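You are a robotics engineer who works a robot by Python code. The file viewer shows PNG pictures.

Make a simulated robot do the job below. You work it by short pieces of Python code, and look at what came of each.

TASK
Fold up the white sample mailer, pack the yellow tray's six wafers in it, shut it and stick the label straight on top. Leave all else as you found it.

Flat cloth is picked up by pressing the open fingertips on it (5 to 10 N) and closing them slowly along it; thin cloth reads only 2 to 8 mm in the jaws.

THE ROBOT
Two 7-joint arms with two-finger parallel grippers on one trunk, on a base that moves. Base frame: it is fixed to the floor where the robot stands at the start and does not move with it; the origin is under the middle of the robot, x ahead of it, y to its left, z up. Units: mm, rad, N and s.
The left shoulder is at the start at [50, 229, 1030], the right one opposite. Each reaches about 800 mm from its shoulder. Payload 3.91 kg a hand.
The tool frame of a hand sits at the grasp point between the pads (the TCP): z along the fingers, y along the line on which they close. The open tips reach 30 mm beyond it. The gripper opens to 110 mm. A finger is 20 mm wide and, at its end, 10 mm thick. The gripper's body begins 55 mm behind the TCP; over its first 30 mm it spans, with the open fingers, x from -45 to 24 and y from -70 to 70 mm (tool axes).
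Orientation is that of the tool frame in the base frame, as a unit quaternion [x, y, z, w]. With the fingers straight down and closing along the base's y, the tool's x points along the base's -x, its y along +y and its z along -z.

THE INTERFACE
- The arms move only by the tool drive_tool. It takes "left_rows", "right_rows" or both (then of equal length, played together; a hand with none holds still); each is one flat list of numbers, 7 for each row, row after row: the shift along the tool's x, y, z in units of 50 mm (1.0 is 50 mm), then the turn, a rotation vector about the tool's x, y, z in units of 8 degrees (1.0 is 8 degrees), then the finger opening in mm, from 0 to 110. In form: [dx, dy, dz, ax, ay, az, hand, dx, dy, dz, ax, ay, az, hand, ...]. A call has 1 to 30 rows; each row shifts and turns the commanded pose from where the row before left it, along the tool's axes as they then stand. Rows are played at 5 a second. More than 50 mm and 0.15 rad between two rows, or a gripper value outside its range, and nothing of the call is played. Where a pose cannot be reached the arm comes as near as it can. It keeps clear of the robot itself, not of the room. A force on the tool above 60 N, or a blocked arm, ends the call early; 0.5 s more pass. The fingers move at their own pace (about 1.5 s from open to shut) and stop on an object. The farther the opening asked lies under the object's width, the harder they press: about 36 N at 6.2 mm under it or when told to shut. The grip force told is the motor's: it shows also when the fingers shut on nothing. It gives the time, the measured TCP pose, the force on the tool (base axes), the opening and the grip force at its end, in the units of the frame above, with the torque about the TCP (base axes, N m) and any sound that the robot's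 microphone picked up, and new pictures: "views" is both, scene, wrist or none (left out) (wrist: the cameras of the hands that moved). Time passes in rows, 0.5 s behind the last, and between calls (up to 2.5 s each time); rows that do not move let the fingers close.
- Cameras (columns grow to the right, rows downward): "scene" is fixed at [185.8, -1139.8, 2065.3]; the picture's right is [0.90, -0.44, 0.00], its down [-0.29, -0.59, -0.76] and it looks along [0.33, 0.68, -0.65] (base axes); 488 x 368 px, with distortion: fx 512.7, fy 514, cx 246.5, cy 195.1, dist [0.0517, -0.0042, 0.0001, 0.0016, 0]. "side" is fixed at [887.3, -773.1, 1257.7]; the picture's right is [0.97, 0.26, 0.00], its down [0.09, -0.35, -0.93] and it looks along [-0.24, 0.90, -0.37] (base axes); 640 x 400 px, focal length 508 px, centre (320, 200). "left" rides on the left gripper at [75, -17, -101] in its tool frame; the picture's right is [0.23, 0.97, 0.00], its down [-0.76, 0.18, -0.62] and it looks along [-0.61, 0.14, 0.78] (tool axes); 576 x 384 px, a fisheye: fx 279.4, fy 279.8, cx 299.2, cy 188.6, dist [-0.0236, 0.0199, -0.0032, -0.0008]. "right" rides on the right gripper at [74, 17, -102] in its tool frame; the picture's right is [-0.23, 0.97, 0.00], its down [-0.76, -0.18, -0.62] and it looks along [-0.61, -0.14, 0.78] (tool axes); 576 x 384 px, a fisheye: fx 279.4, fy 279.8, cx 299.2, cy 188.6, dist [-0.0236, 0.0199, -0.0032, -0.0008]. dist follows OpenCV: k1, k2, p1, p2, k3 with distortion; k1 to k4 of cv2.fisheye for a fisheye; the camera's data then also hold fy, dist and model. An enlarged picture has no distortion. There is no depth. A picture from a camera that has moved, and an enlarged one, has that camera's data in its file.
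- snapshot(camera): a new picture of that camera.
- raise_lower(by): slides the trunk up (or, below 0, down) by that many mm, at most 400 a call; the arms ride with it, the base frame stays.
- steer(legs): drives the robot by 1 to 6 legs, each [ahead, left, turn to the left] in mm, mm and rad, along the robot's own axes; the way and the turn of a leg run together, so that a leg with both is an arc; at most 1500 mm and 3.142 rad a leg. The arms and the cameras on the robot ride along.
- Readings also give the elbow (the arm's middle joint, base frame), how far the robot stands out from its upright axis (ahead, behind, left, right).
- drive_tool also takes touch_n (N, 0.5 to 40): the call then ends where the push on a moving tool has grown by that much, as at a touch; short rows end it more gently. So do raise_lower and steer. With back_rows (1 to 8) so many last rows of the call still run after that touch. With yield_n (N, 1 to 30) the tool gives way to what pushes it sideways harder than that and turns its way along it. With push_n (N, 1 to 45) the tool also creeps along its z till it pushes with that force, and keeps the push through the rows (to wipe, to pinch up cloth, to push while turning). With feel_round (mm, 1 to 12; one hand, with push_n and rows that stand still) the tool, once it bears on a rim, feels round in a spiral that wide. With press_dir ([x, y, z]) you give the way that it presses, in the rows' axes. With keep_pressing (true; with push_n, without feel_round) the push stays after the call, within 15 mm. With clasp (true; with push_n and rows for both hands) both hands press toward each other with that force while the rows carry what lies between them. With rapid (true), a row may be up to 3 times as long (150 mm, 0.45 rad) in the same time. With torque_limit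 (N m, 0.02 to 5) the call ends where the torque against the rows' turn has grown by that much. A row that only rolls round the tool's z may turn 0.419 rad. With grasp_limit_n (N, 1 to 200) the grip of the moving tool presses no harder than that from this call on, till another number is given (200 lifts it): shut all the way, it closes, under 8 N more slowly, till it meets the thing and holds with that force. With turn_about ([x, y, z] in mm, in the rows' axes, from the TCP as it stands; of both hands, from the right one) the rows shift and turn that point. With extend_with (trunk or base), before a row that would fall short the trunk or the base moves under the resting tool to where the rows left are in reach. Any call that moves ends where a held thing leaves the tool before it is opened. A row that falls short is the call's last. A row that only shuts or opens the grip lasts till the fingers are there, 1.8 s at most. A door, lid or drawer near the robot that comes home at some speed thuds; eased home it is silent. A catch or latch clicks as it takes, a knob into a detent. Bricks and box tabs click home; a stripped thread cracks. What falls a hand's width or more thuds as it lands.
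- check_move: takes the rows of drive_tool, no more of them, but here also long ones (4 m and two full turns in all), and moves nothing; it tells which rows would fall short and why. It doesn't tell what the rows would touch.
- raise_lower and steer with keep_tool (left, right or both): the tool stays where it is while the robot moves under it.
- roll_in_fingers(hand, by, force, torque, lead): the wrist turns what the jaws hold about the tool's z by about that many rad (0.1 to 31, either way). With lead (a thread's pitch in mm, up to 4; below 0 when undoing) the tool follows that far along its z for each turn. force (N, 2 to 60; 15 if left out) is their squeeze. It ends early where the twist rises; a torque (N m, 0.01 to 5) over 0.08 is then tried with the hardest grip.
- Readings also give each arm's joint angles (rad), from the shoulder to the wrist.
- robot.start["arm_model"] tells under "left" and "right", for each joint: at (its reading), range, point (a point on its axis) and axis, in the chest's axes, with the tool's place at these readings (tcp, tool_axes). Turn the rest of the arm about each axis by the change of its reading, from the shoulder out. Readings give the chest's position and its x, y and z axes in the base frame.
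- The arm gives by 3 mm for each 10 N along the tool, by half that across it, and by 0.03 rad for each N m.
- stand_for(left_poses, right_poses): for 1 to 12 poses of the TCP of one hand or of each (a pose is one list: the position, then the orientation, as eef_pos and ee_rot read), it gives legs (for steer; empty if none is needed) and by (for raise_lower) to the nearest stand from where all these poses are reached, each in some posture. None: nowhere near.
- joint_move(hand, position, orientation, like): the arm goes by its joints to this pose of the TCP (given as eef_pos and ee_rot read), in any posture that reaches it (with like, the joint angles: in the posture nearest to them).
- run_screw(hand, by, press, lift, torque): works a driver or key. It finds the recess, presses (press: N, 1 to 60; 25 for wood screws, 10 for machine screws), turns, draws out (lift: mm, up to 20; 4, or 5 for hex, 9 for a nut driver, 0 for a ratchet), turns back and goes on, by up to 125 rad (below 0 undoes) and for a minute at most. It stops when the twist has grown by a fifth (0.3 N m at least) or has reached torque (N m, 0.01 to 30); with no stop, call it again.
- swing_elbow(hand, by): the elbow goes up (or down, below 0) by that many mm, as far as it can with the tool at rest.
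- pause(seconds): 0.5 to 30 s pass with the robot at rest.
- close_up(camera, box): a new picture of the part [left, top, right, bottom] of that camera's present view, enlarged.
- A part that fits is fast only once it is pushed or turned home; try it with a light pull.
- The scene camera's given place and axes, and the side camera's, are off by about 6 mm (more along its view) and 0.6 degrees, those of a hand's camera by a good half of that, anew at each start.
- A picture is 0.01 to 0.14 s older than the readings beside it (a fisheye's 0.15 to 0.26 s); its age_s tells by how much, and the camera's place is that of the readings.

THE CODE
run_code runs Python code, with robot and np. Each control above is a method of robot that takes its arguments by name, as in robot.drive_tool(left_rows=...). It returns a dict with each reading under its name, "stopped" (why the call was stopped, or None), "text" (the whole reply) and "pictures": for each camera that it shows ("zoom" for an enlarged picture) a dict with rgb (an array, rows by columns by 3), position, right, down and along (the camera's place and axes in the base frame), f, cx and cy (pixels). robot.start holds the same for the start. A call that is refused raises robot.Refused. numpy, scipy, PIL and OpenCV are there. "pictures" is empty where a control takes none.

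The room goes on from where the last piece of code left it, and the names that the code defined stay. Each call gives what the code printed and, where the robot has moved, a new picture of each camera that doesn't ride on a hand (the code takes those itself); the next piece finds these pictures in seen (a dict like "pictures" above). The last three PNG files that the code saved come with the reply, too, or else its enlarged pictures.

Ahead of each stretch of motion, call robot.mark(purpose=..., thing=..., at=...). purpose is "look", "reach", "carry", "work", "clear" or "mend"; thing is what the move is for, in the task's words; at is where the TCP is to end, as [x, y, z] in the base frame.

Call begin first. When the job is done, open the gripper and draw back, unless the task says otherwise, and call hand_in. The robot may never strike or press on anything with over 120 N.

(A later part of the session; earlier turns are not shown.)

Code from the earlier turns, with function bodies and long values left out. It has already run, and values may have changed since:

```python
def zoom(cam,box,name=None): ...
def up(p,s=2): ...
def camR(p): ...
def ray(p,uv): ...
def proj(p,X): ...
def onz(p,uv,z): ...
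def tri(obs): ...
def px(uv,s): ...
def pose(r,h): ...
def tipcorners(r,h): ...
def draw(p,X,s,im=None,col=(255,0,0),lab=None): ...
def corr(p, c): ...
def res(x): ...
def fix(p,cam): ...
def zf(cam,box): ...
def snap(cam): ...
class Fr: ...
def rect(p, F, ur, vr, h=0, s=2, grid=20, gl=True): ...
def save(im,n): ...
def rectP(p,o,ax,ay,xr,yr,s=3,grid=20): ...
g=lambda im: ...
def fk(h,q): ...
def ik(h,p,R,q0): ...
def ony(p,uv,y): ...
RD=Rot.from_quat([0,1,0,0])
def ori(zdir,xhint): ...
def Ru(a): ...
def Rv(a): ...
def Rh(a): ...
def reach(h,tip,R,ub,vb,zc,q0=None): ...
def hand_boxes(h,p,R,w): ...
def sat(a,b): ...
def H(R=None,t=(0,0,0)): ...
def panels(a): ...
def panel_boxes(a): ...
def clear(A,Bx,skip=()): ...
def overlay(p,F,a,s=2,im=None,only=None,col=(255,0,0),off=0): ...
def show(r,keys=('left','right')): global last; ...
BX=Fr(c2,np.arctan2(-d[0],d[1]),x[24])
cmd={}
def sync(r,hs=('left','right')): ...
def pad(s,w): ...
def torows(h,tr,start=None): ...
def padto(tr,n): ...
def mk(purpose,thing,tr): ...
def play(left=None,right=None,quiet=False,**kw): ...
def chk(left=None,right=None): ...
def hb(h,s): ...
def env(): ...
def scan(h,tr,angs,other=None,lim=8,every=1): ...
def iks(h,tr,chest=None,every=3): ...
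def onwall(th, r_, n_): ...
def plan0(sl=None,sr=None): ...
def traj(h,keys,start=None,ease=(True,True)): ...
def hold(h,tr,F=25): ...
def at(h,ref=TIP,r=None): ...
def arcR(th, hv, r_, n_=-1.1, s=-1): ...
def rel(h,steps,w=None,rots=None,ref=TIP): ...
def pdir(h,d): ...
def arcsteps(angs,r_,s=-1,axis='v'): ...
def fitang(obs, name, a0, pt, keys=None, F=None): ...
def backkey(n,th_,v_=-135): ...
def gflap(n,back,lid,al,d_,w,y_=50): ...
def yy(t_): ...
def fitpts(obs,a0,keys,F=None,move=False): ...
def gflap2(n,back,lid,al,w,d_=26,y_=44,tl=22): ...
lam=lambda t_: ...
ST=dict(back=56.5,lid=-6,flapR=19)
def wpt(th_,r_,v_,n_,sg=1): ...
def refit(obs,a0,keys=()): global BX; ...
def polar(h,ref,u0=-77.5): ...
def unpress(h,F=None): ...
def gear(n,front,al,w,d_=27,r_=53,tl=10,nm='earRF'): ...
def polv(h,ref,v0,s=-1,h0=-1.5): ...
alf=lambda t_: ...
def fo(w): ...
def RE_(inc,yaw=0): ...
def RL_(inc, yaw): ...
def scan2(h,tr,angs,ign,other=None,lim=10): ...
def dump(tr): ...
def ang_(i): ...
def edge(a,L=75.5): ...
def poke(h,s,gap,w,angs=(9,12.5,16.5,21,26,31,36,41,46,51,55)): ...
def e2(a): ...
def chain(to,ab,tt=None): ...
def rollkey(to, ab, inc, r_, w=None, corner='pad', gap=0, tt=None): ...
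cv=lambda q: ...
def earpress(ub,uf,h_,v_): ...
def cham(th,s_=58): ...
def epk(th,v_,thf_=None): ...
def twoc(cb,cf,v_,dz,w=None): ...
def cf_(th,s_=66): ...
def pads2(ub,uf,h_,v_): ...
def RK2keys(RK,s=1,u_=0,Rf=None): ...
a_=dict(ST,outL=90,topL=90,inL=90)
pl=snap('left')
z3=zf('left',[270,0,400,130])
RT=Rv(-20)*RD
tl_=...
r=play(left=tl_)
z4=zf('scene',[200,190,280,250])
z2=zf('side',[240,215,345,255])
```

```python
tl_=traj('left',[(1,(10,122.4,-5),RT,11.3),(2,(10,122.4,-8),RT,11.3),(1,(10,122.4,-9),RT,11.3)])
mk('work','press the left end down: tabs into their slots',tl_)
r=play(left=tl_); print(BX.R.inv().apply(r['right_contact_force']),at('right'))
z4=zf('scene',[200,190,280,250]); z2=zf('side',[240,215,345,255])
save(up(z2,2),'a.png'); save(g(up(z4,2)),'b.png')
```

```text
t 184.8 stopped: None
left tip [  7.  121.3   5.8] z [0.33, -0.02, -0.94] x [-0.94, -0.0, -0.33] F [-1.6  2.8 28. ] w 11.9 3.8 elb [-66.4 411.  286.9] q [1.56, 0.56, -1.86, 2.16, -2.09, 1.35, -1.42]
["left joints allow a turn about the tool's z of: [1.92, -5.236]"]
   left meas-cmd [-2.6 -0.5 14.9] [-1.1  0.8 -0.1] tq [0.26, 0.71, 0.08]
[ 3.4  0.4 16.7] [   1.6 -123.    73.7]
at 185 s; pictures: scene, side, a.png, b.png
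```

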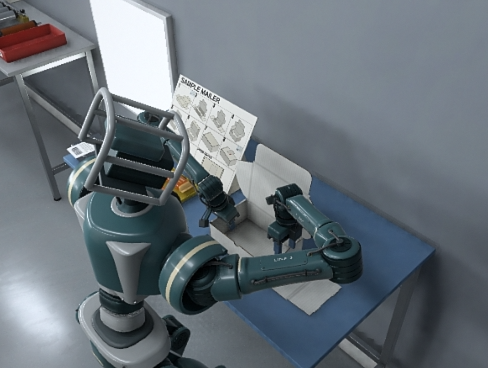

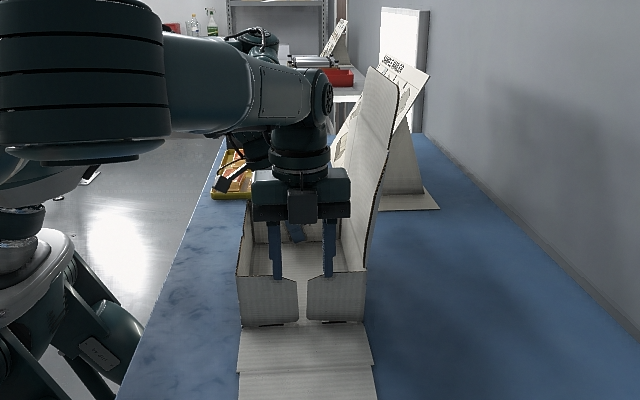

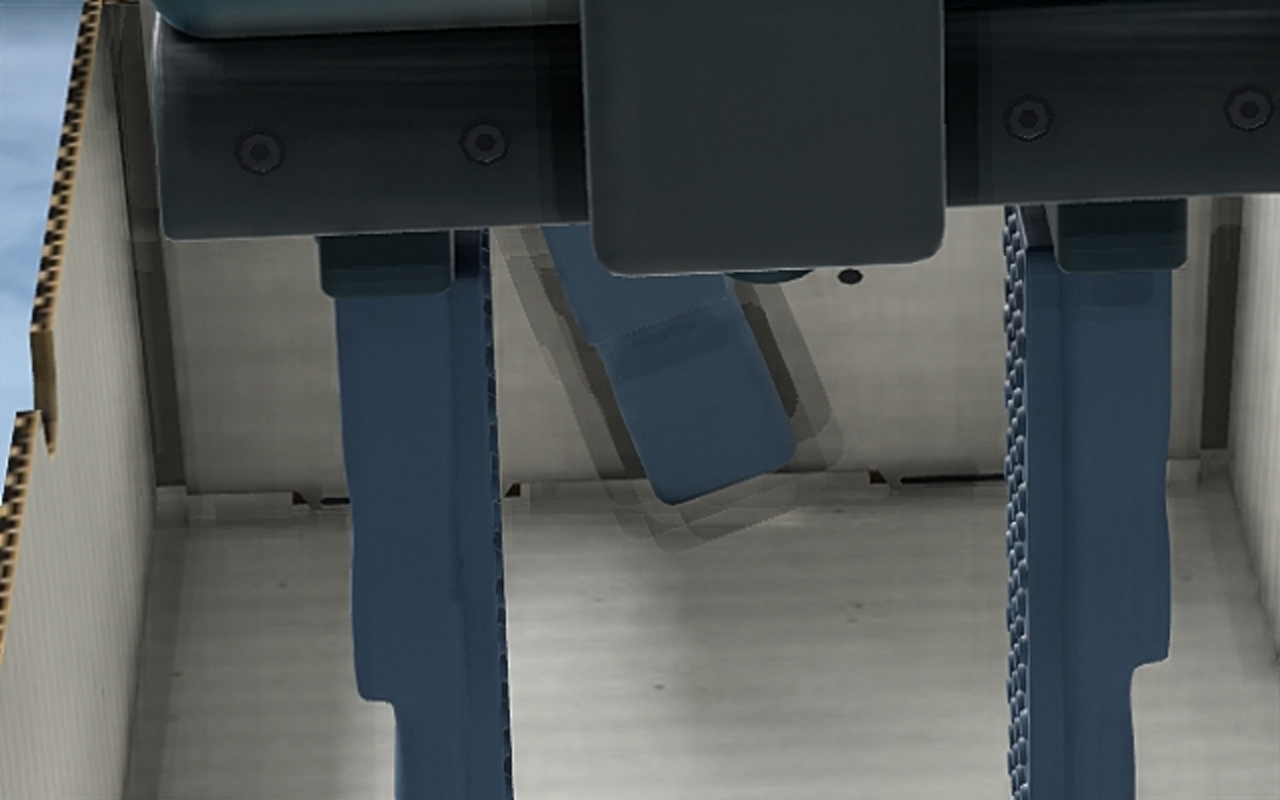

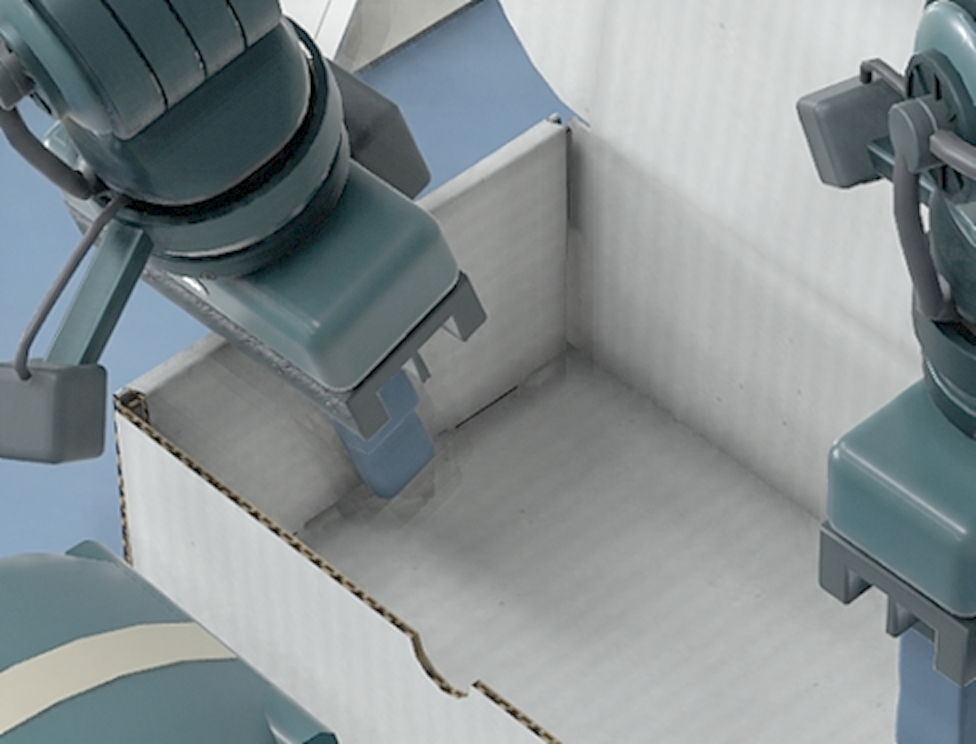

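```python
tl_=traj('left',[(1,(10,123.2,-9.5),RT,8.2),(2,(10,123.2,-11),RT,8.2)])
r=play(left=tl_); print(BX.R.inv().apply(r['right_contact_force']),at('right'))
z4=zf('scene',[226,212,250,232]); z2=zf('side',[240,215,345,255])
save(up(z2,2),'a.png'); save(g(up(z4,2)),'b.png')
```

```text
t 185.9 stopped: None
left tip [  6.8 121.8   5.5] z [0.33, -0.02, -0.95] x [-0.95, -0.01, -0.33] F [-1.6  4.7 32.8] w 10.6 15.9 elb [-66.4 411.  286.9] q [1.55, 0.56, -1.86, 2.16, -2.09, 1.35, -1.42]
["left joints allow a turn about the tool's z of: [1.92, -5.236]"]
   left meas-cmd [-2.7 -1.  16.7] [-0.9  1.   0. ] tq [0.5, 0.7, 0.1]
[ 4.8  0.1 15.1] [   1.6 -123.    73.7]
at 186 s; pictures: scene, side, a.png, b.png
```

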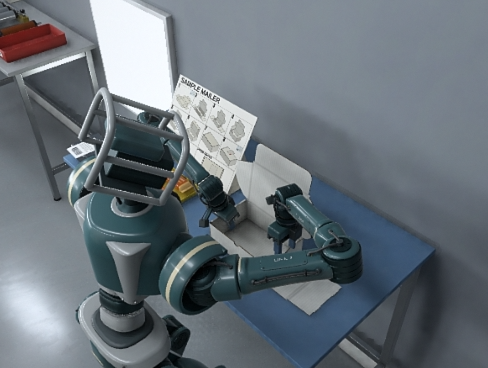

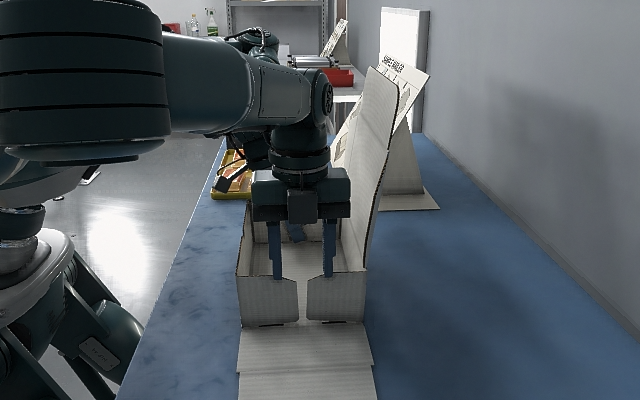

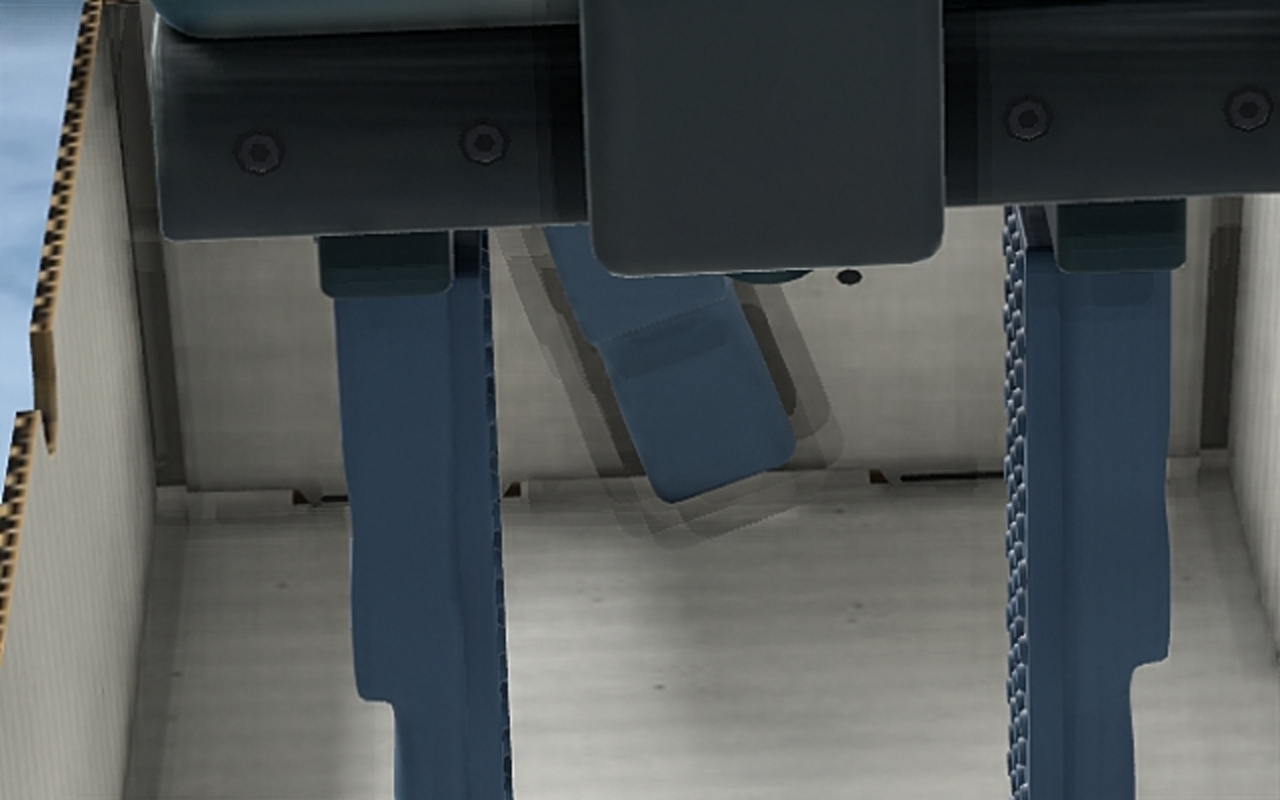

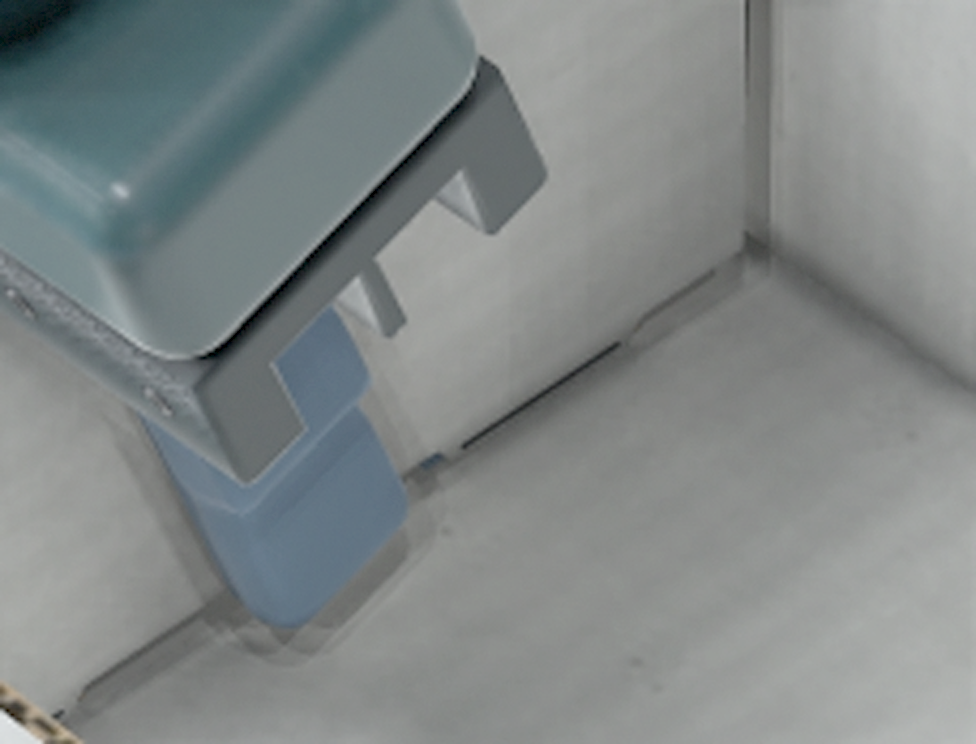

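```python
tl_=traj('left',[(1,(10,123.6,-9.5),RT,3.5),(2,(10,123.6,-9.5),RT,3.5)])
r=play(left=tl_); print(BX.R.inv().apply(r['right_contact_force']),at('right'))
z4=zf('scene',[226,212,250,232]); z2=zf('side',[240,215,345,255])
save(up(z2,2),'a.png'); save(g(up(z4,2)),'b.png')
```

```text
t 186.6 stopped: None
left tip [  6.8 121.8   5.5] z [0.33, -0.02, -0.95] x [-0.95, -0.01, -0.33] F [-2.8  3.8 28.2] w 10.5 15.5 elb [-66.4 411.  286.9] q [1.56, 0.56, -1.86, 2.16, -2.09, 1.35, -1.42]
["left joints allow a turn about the tool's z of: [1.92, -5.236]"]
   left meas-cmd [-2.7 -1.4 15.2] [-0.9  1.   0. ] tq [0.44, 0.64, 0.17]
[ 4.   0.3 15.1] [   1.6 -123.    73.7]
at 187 s; pictures: scene, side, a.png, b.png
```

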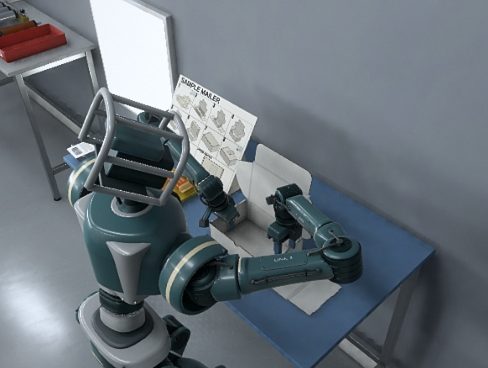

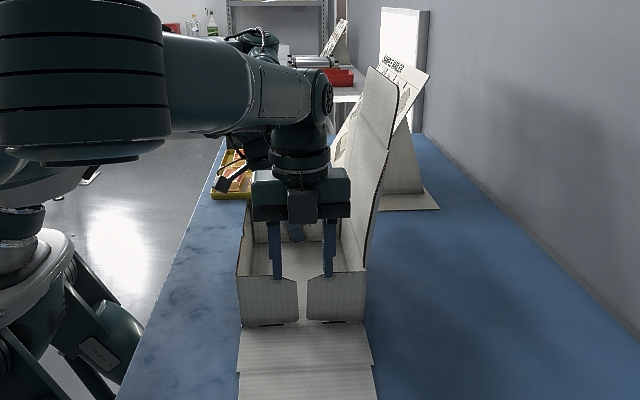

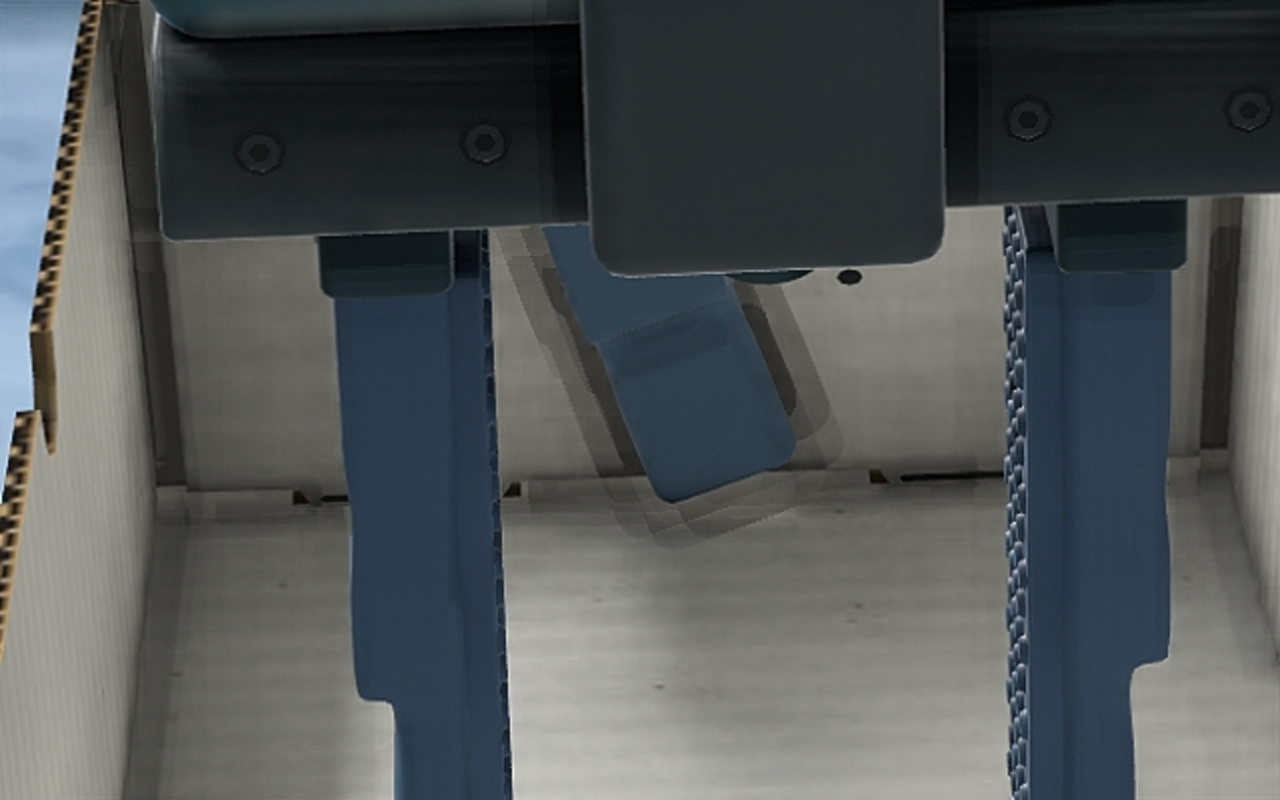

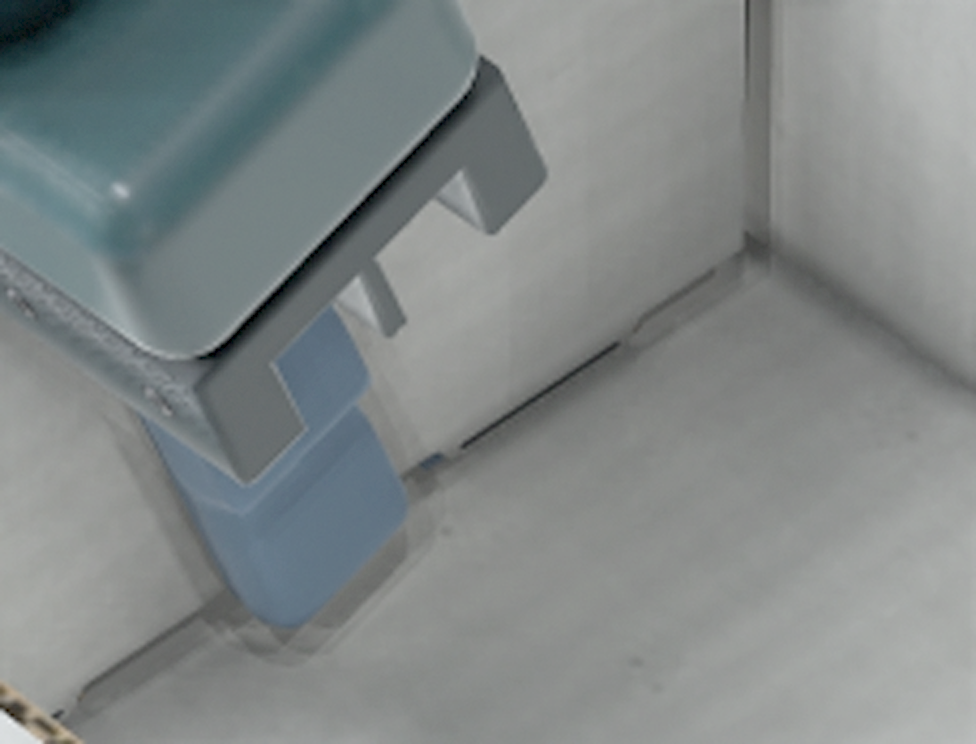

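```python
print(r['text'])
r2=robot.snapshot(camera='left'); print(r2['text'])
z2=zf('side',[240,215,345,255]); save(up(z2,2),'a.png')
```

```text
time_s: 186.6
left_eef_pos: [635.9, -13.7, 897.0]
left_ee_rot: [-0.169, 0.972, 0.02, 0.164]
left_contact_force: [-3.9, 2.7, 28.2]
left_mean force: [-2.87, 2.3, 28.9]
left_torque: [0.2, 0.75, 0.17]
left_grip_width: 10.5
left_finger_force: 15.5
left_joint angles: [1.555, 0.565, -1.862, 2.161, -2.091, 1.353, -1.415]
left_elbow: [486.1, 244.1, 1149.4]
right_eef_pos: [722.0, -243.6, 966.8]
right_ee_rot: [0.576, 0.817, 0.005, 0.0]
right_contact_force: [3.7, 1.6, 15.1]
right_mean force: [3.38, 1.6, 15.77]
right_torque: [0.02, 0.07, -0.03]
right_grip_width: 51.0
right_finger_force: 0.0
right_joint angles: [1.834, 0.763, -1.897, 2.03, -1.463, 1.354, -0.374]
right_elbow: [693.3, -537.1, 1215.6]
left joints allow a turn about the tool's z of: [1.92, -5.236]
trunk travel left (down, up): [-380.0, 123.0]
robot x, y, heading: [295.9, -216.8, 0.311]
stands out: [454.0, 295.0, 444.0, 495.0]
chest position: [293.3, -216.5, 1160.1]
chest axes: [[0.9512, 0.3086, 0.0026], [-0.3086, 0.9512, -0.0003], [-0.0025, -0.0005, 1.0]]
taken
at 187 s; pictures: a.png
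```

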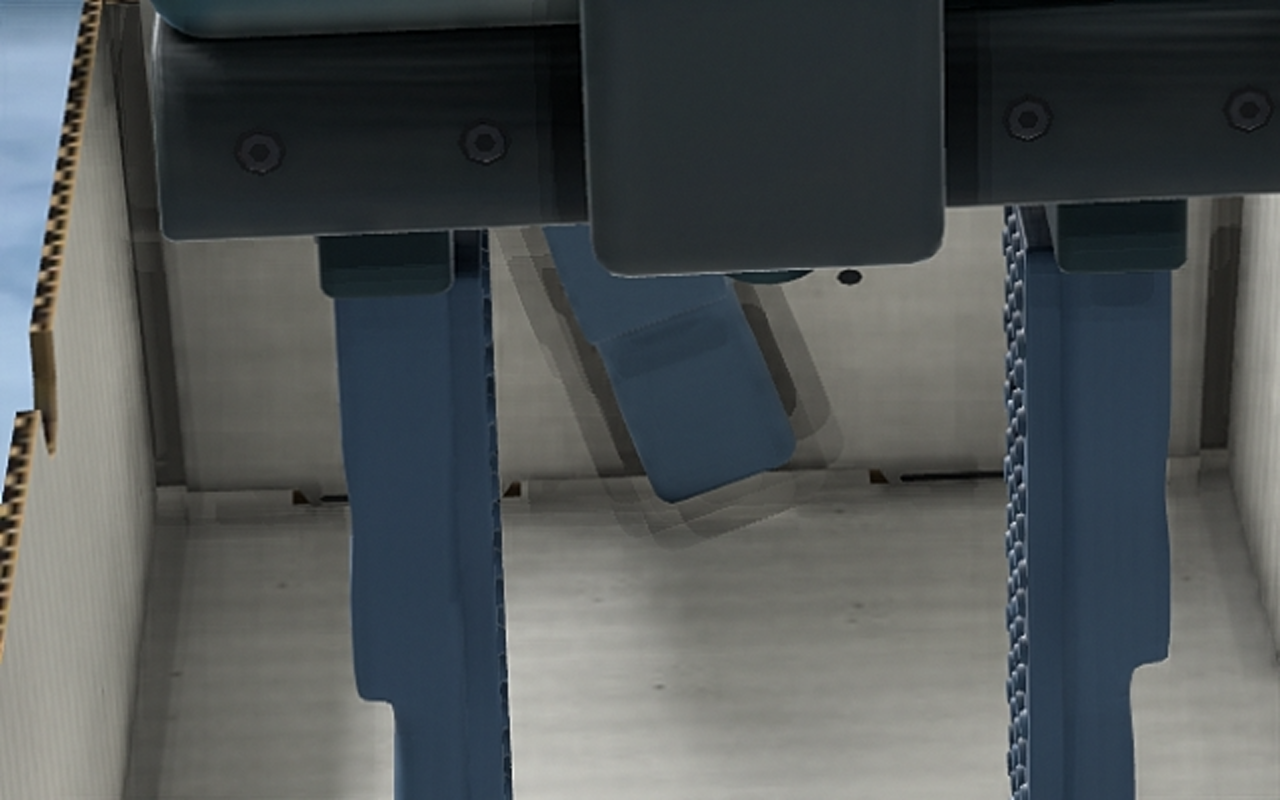

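```python
r=robot.pause(seconds=0.5); show(r); print(r['text'])
z2=zf('side',[240,215,345,255]); save(up(z2,2),'a.png')
```

```text
t 187.1 stopped: None
left tip [  6.8 121.8   5.5] z [0.33, -0.02, -0.95] x [-0.95, -0.01, -0.33] F [-1.7  3.  29.1] w 10.5 15.3 elb [-66.4 411.  286.9] q [1.56, 0.56, -1.86, 2.16, -2.09, 1.35, -1.41]
right tip [   1.6 -123.    73.7] z [0.01, 0.01, -1.0] x [-0.0, 1.0, 0.01] F [ 3.9  0.4 15.3] w 51.0 0.1 elb [-113.  -395.9  353.1] q [1.83, 0.76, -1.9, 2.03, -1.46, 1.35, -0.37]
time_s: 187.1
left_eef_pos: [635.9, -13.7, 897.0]
left_ee_rot: [-0.169, 0.972, 0.02, 0.164]
left_contact_force: [-2.6, 2.3, 29.1]
left_mean force: [-3.23, 2.42, 28.77]
left_torque: [0.18, 0.78, 0.12]
left_grip_width: 10.5
left_finger_force: 15.3
left_joint angles: [1.555, 0.565, -1.862, 2.161, -2.091, 1.353, -1.414]
left_elbow: [486.1, 244.1, 1149.4]
right_eef_pos: [722.0, -243.6, 966.8]
right_ee_rot: [0.576, 0.817, 0.005, 0.0]
right_contact_force: [3.5, 1.7, 15.3]
right_mean force: [3.44, 1.78, 15.54]
right_torque: [0.02, 0.09, 0.0]
right_grip_width: 51.0
right_finger_force: 0.1
right_joint angles: [1.834, 0.763, -1.897, 2.03, -1.463, 1.354, -0.374]
right_elbow: [693.3, -537.1, 1215.6]
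trunk travel left (down, up): [-380.0, 123.0]
robot x, y, heading: [295.9, -216.8, 0.311]
stands out: [454.0, 295.0, 444.0, 495.0]
chest position: [293.3, -216.5, 1160.1]
chest axes: [[0.9512, 0.3086, 0.0026], [-0.3086, 0.9512, -0.0003], [-0.0025, -0.0005, 1.0]]
at 187 s; pictures: scene, side, a.png
```

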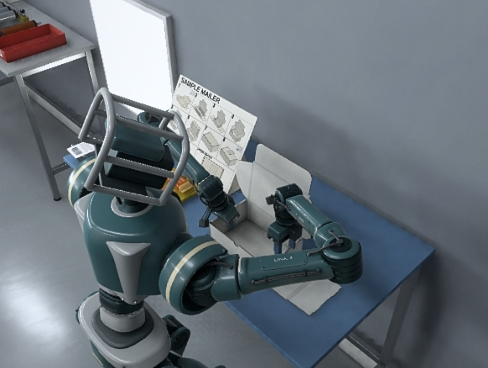

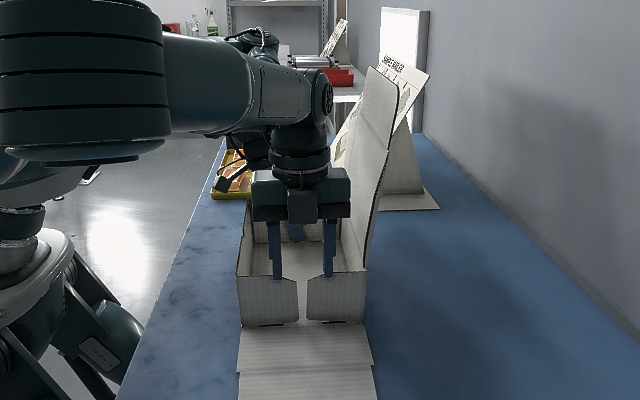

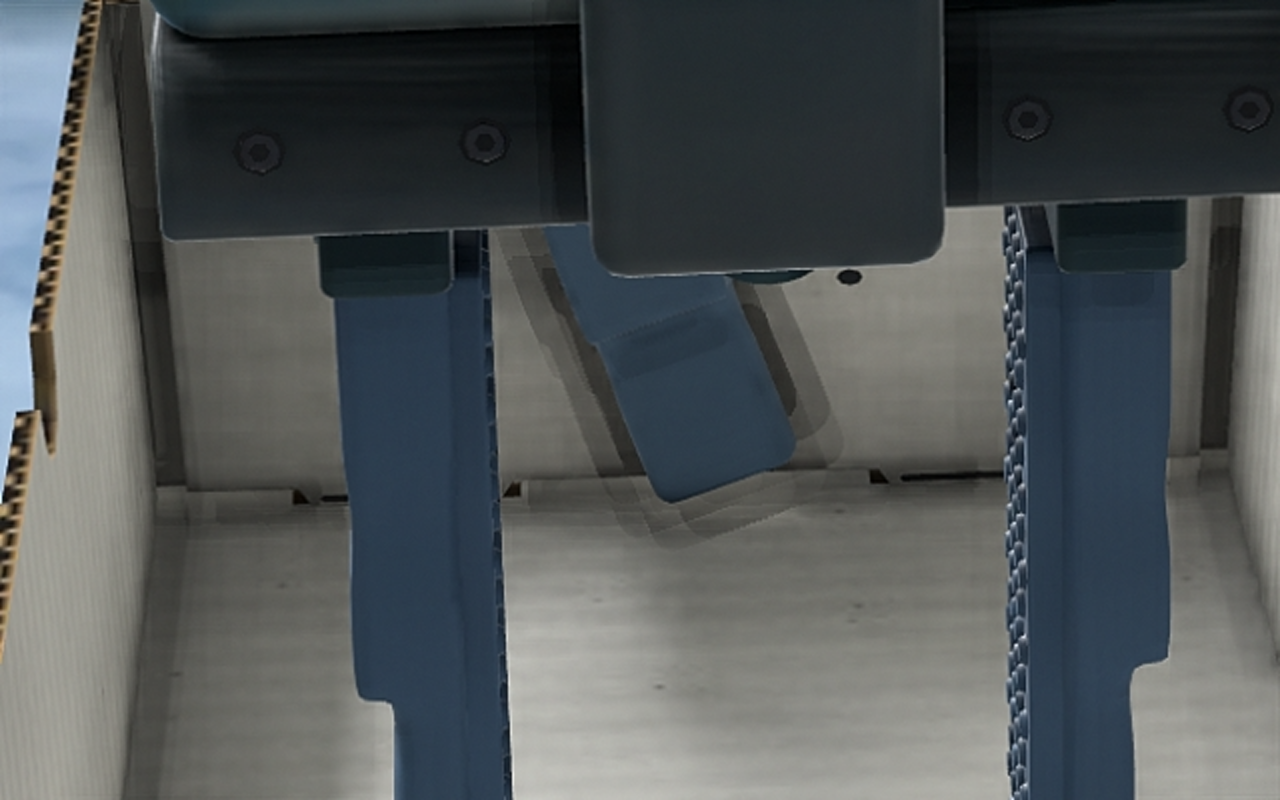

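```python
p_,R_,_=cmd['left']; tl_=[(p_,R_,0.)]*3
r=play(left=tl_); print(BX.R.inv().apply(r['right_contact_force']),at('right'))
z4=zf('scene',[226,212,250,232]); z2=zf('side',[240,215,345,255])
save(up(z2,2),'a.png'); save(g(up(z4,2)),'b.png')
```

```text
t 188.1 stopped: None
left tip [  7.1 122.7   5.4] z [0.32, -0.01, -0.95] x [-0.95, -0.0, -0.32] F [-1.   4.1 28.9] w 8.7 29.0 elb [-69.7 411.1 289.8] q [1.56, 0.56, -1.86, 2.16, -2.09, 1.36, -1.42]
["left joints allow a turn about the tool's z of: [1.92, -5.236]"]
   left meas-cmd [-2.4 -0.7 15.1] [-0.3  1.1  0. ] tq [0.64, 0.79, -0.05]
[ 3.7  1.  15.8] [   1.6 -123.1   73.7]
at 188 s; pictures: scene, side, a.png, b.png
```

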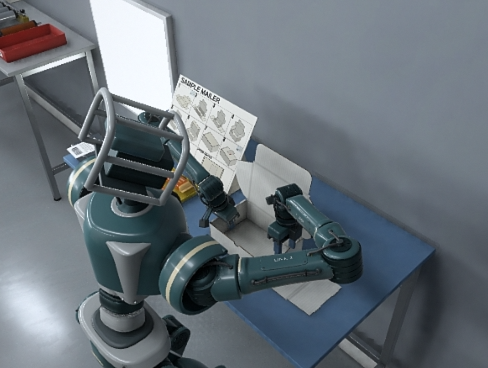

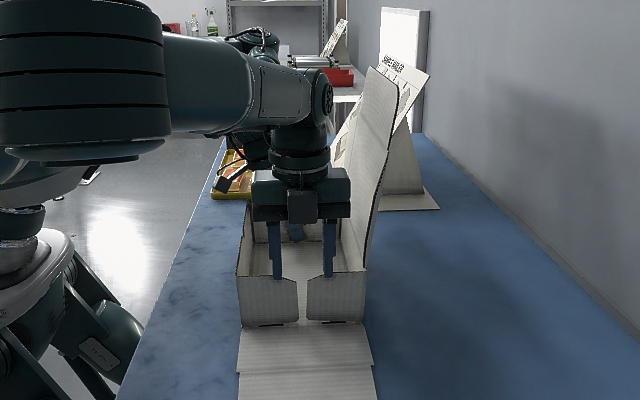

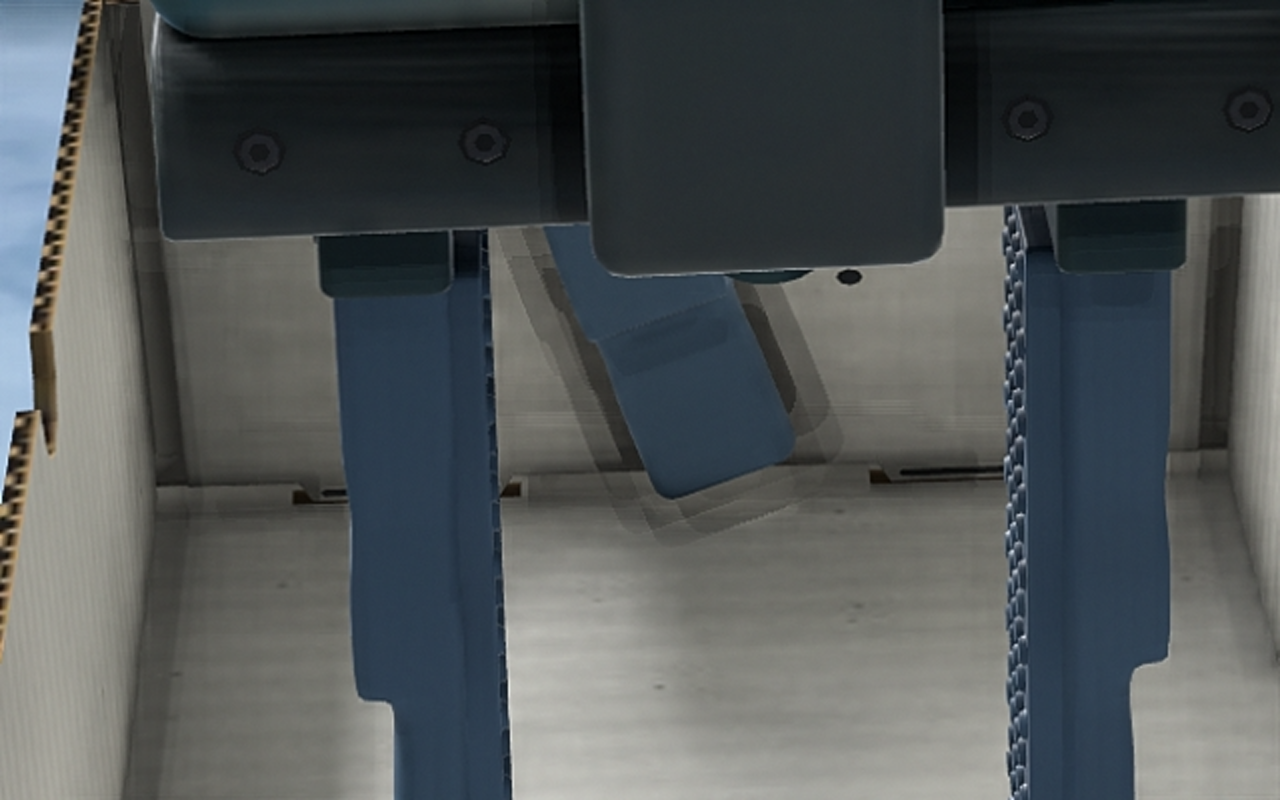

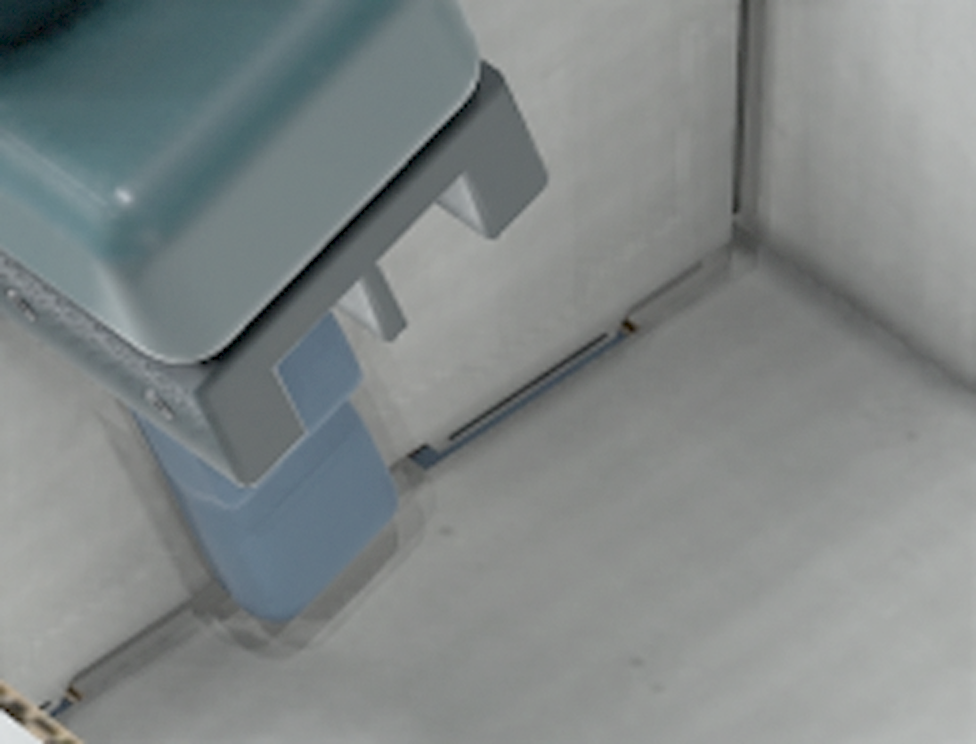

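```python
pl=snap('left'); a_=dict(ST,outL=90,topL=90,inL=90)
save(overlay(pl,BX,a_,2,only=('outL','topL','inL','front')),'a.png'); print(BX.l(pl['position']))
uv=proj(pl,BX.w([-75,123.5,77]))[0]; print(uv)
z3=zf('left',[int(uv[0])-50,int(uv[1])-40,int(uv[0])+50,int(uv[1])+60]); save(overlay(z3,BX,a_,2,only=('outL','topL','inL','front','earLF')),'b.png')
z2=zf('side',[236,188,266,212]); save(overlay(z2,BX,a_,2,only=('outL','topL','inL','front')),'c.png')
```

```text
[-103.9  106.9  108.5]
[376.9 138.3]
at 188 s; pictures: a.png, b.png, c.png
```

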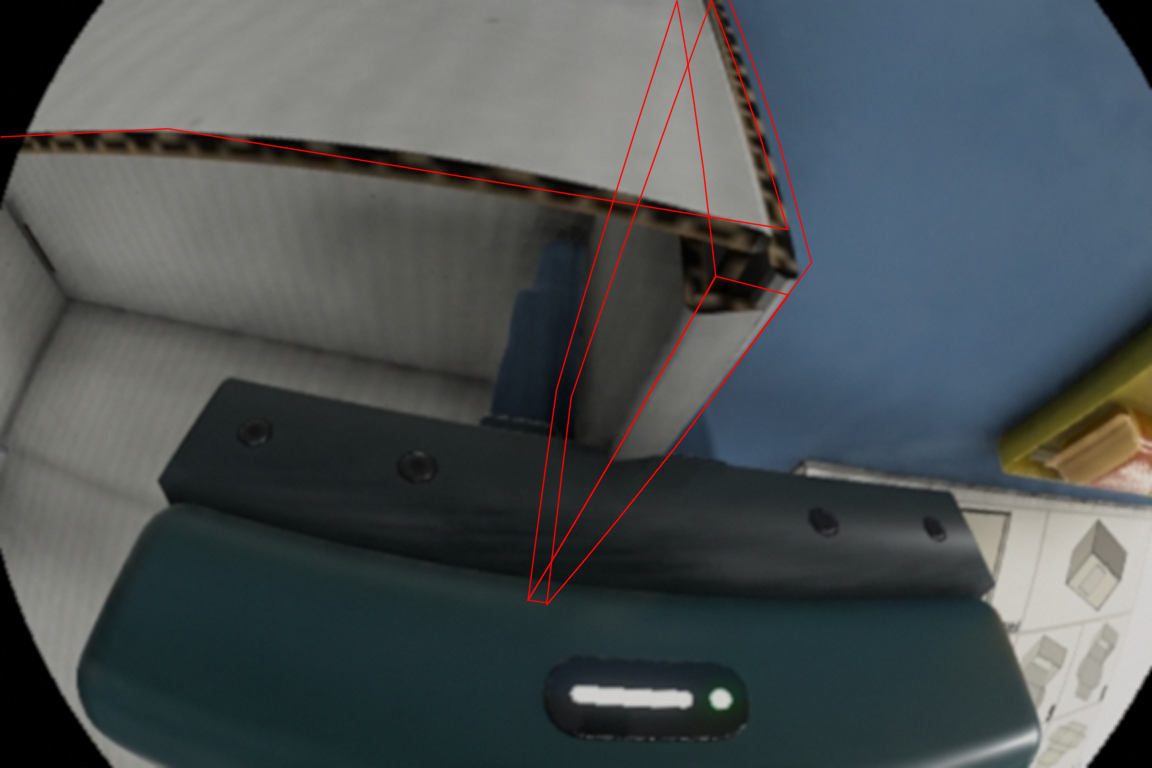

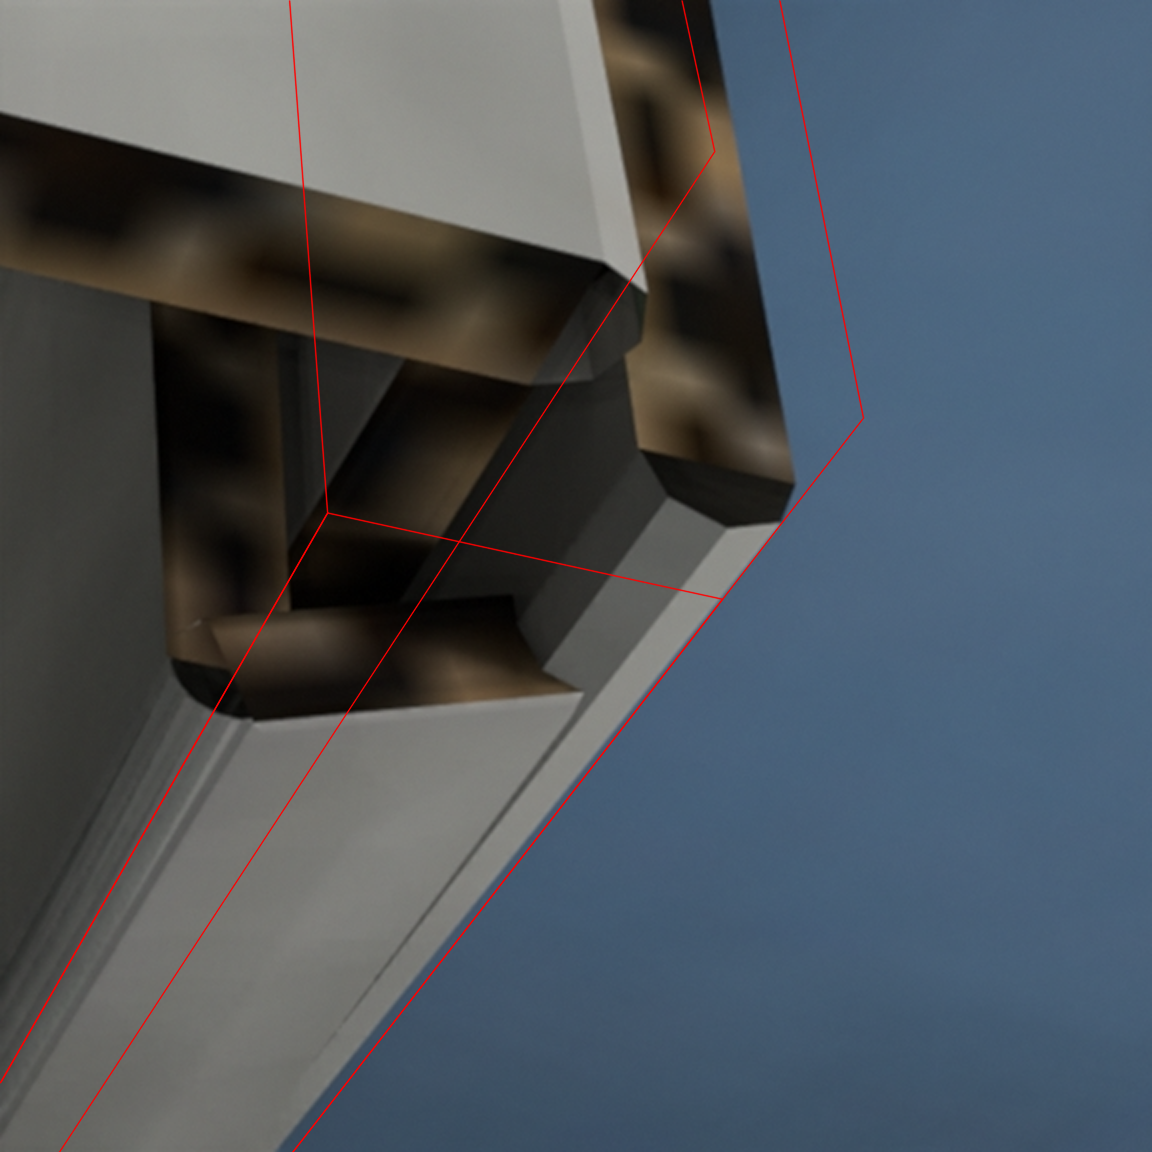

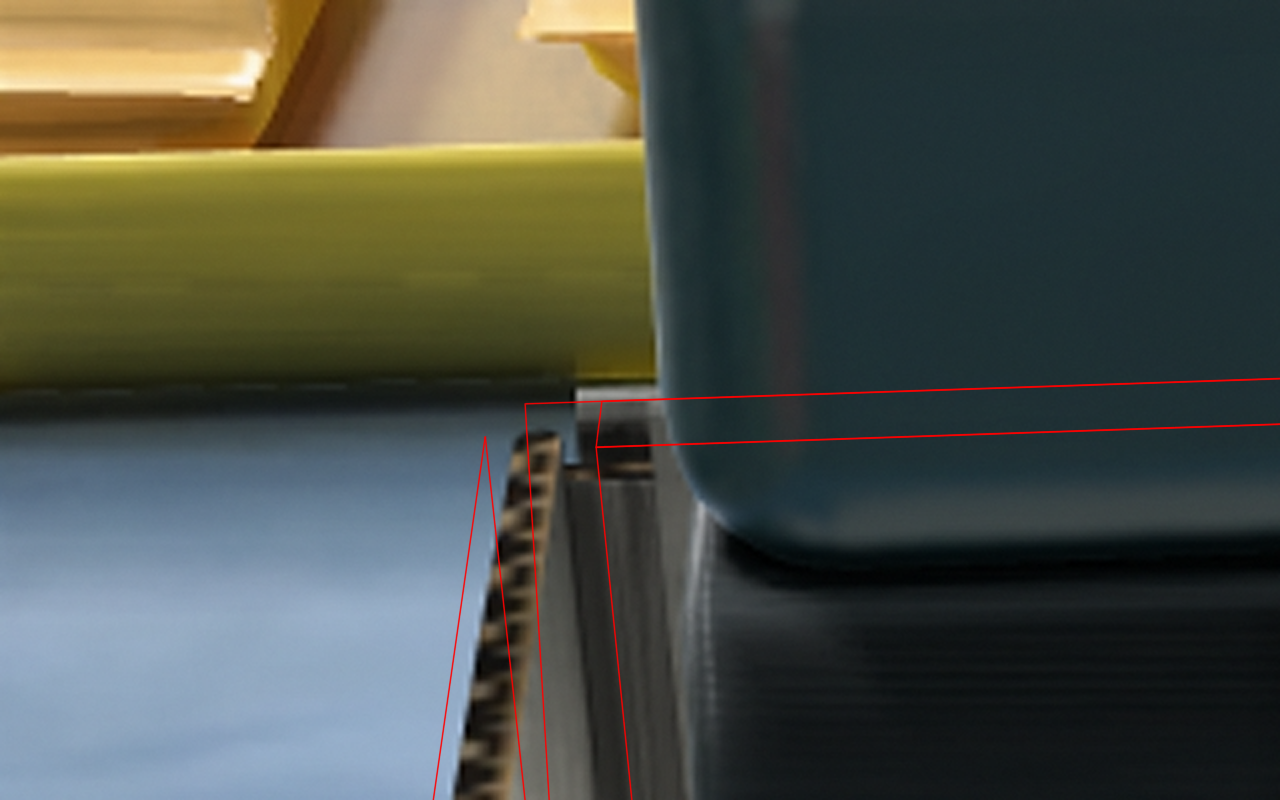

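```python
tl_=rel('left',[(0,-0.3,-0.5),(0,-0.3,-1),(0,0,-1),(0,0,-1),(0,0,-0.5)],rots=[Ru(0.75),Ru(0.75),Ru(0),Ru(0),Ru(0)],ref=np.array([0,0,-8.]))
r=play(left=tl_,grasp_limit_n=7); print(BX.R.inv().apply(r['right_contact_force']),at('right'))
z4=zf('scene',[226,212,250,232]); z2=zf('side',[240,215,345,255]); z3=zf('left',[326,98,426,198])
save(up(z2,2),'a.png'); save(g(up(z4,2)),'b.png'); save(up(z3,2),'c.png')
```

```text
t 189.2 stopped: None
left tip [  7.9 121.2   3.6] z [0.32, 0.0, -0.95] x [-0.95, 0.0, -0.32] F [-2.2  6.  35.1] w 9.8 6.9 elb [-65.5 407.6 288.2] q [1.56, 0.55, -1.86, 2.15, -2.08, 1.37, -1.42]
["left joints allow a turn about the tool's z of: [1.92, -5.061]", 'heard: click, click']
   left meas-cmd [-1.5 -2.  17.3] [-1.3  1.3 -0.1] tq [0.15, 1.03, 0.05]
[ 3.2 -0.4 15.2] [   1.5 -123.1   73.7]
at 189 s; pictures: scene, side, a.png, b.png, c.png
```

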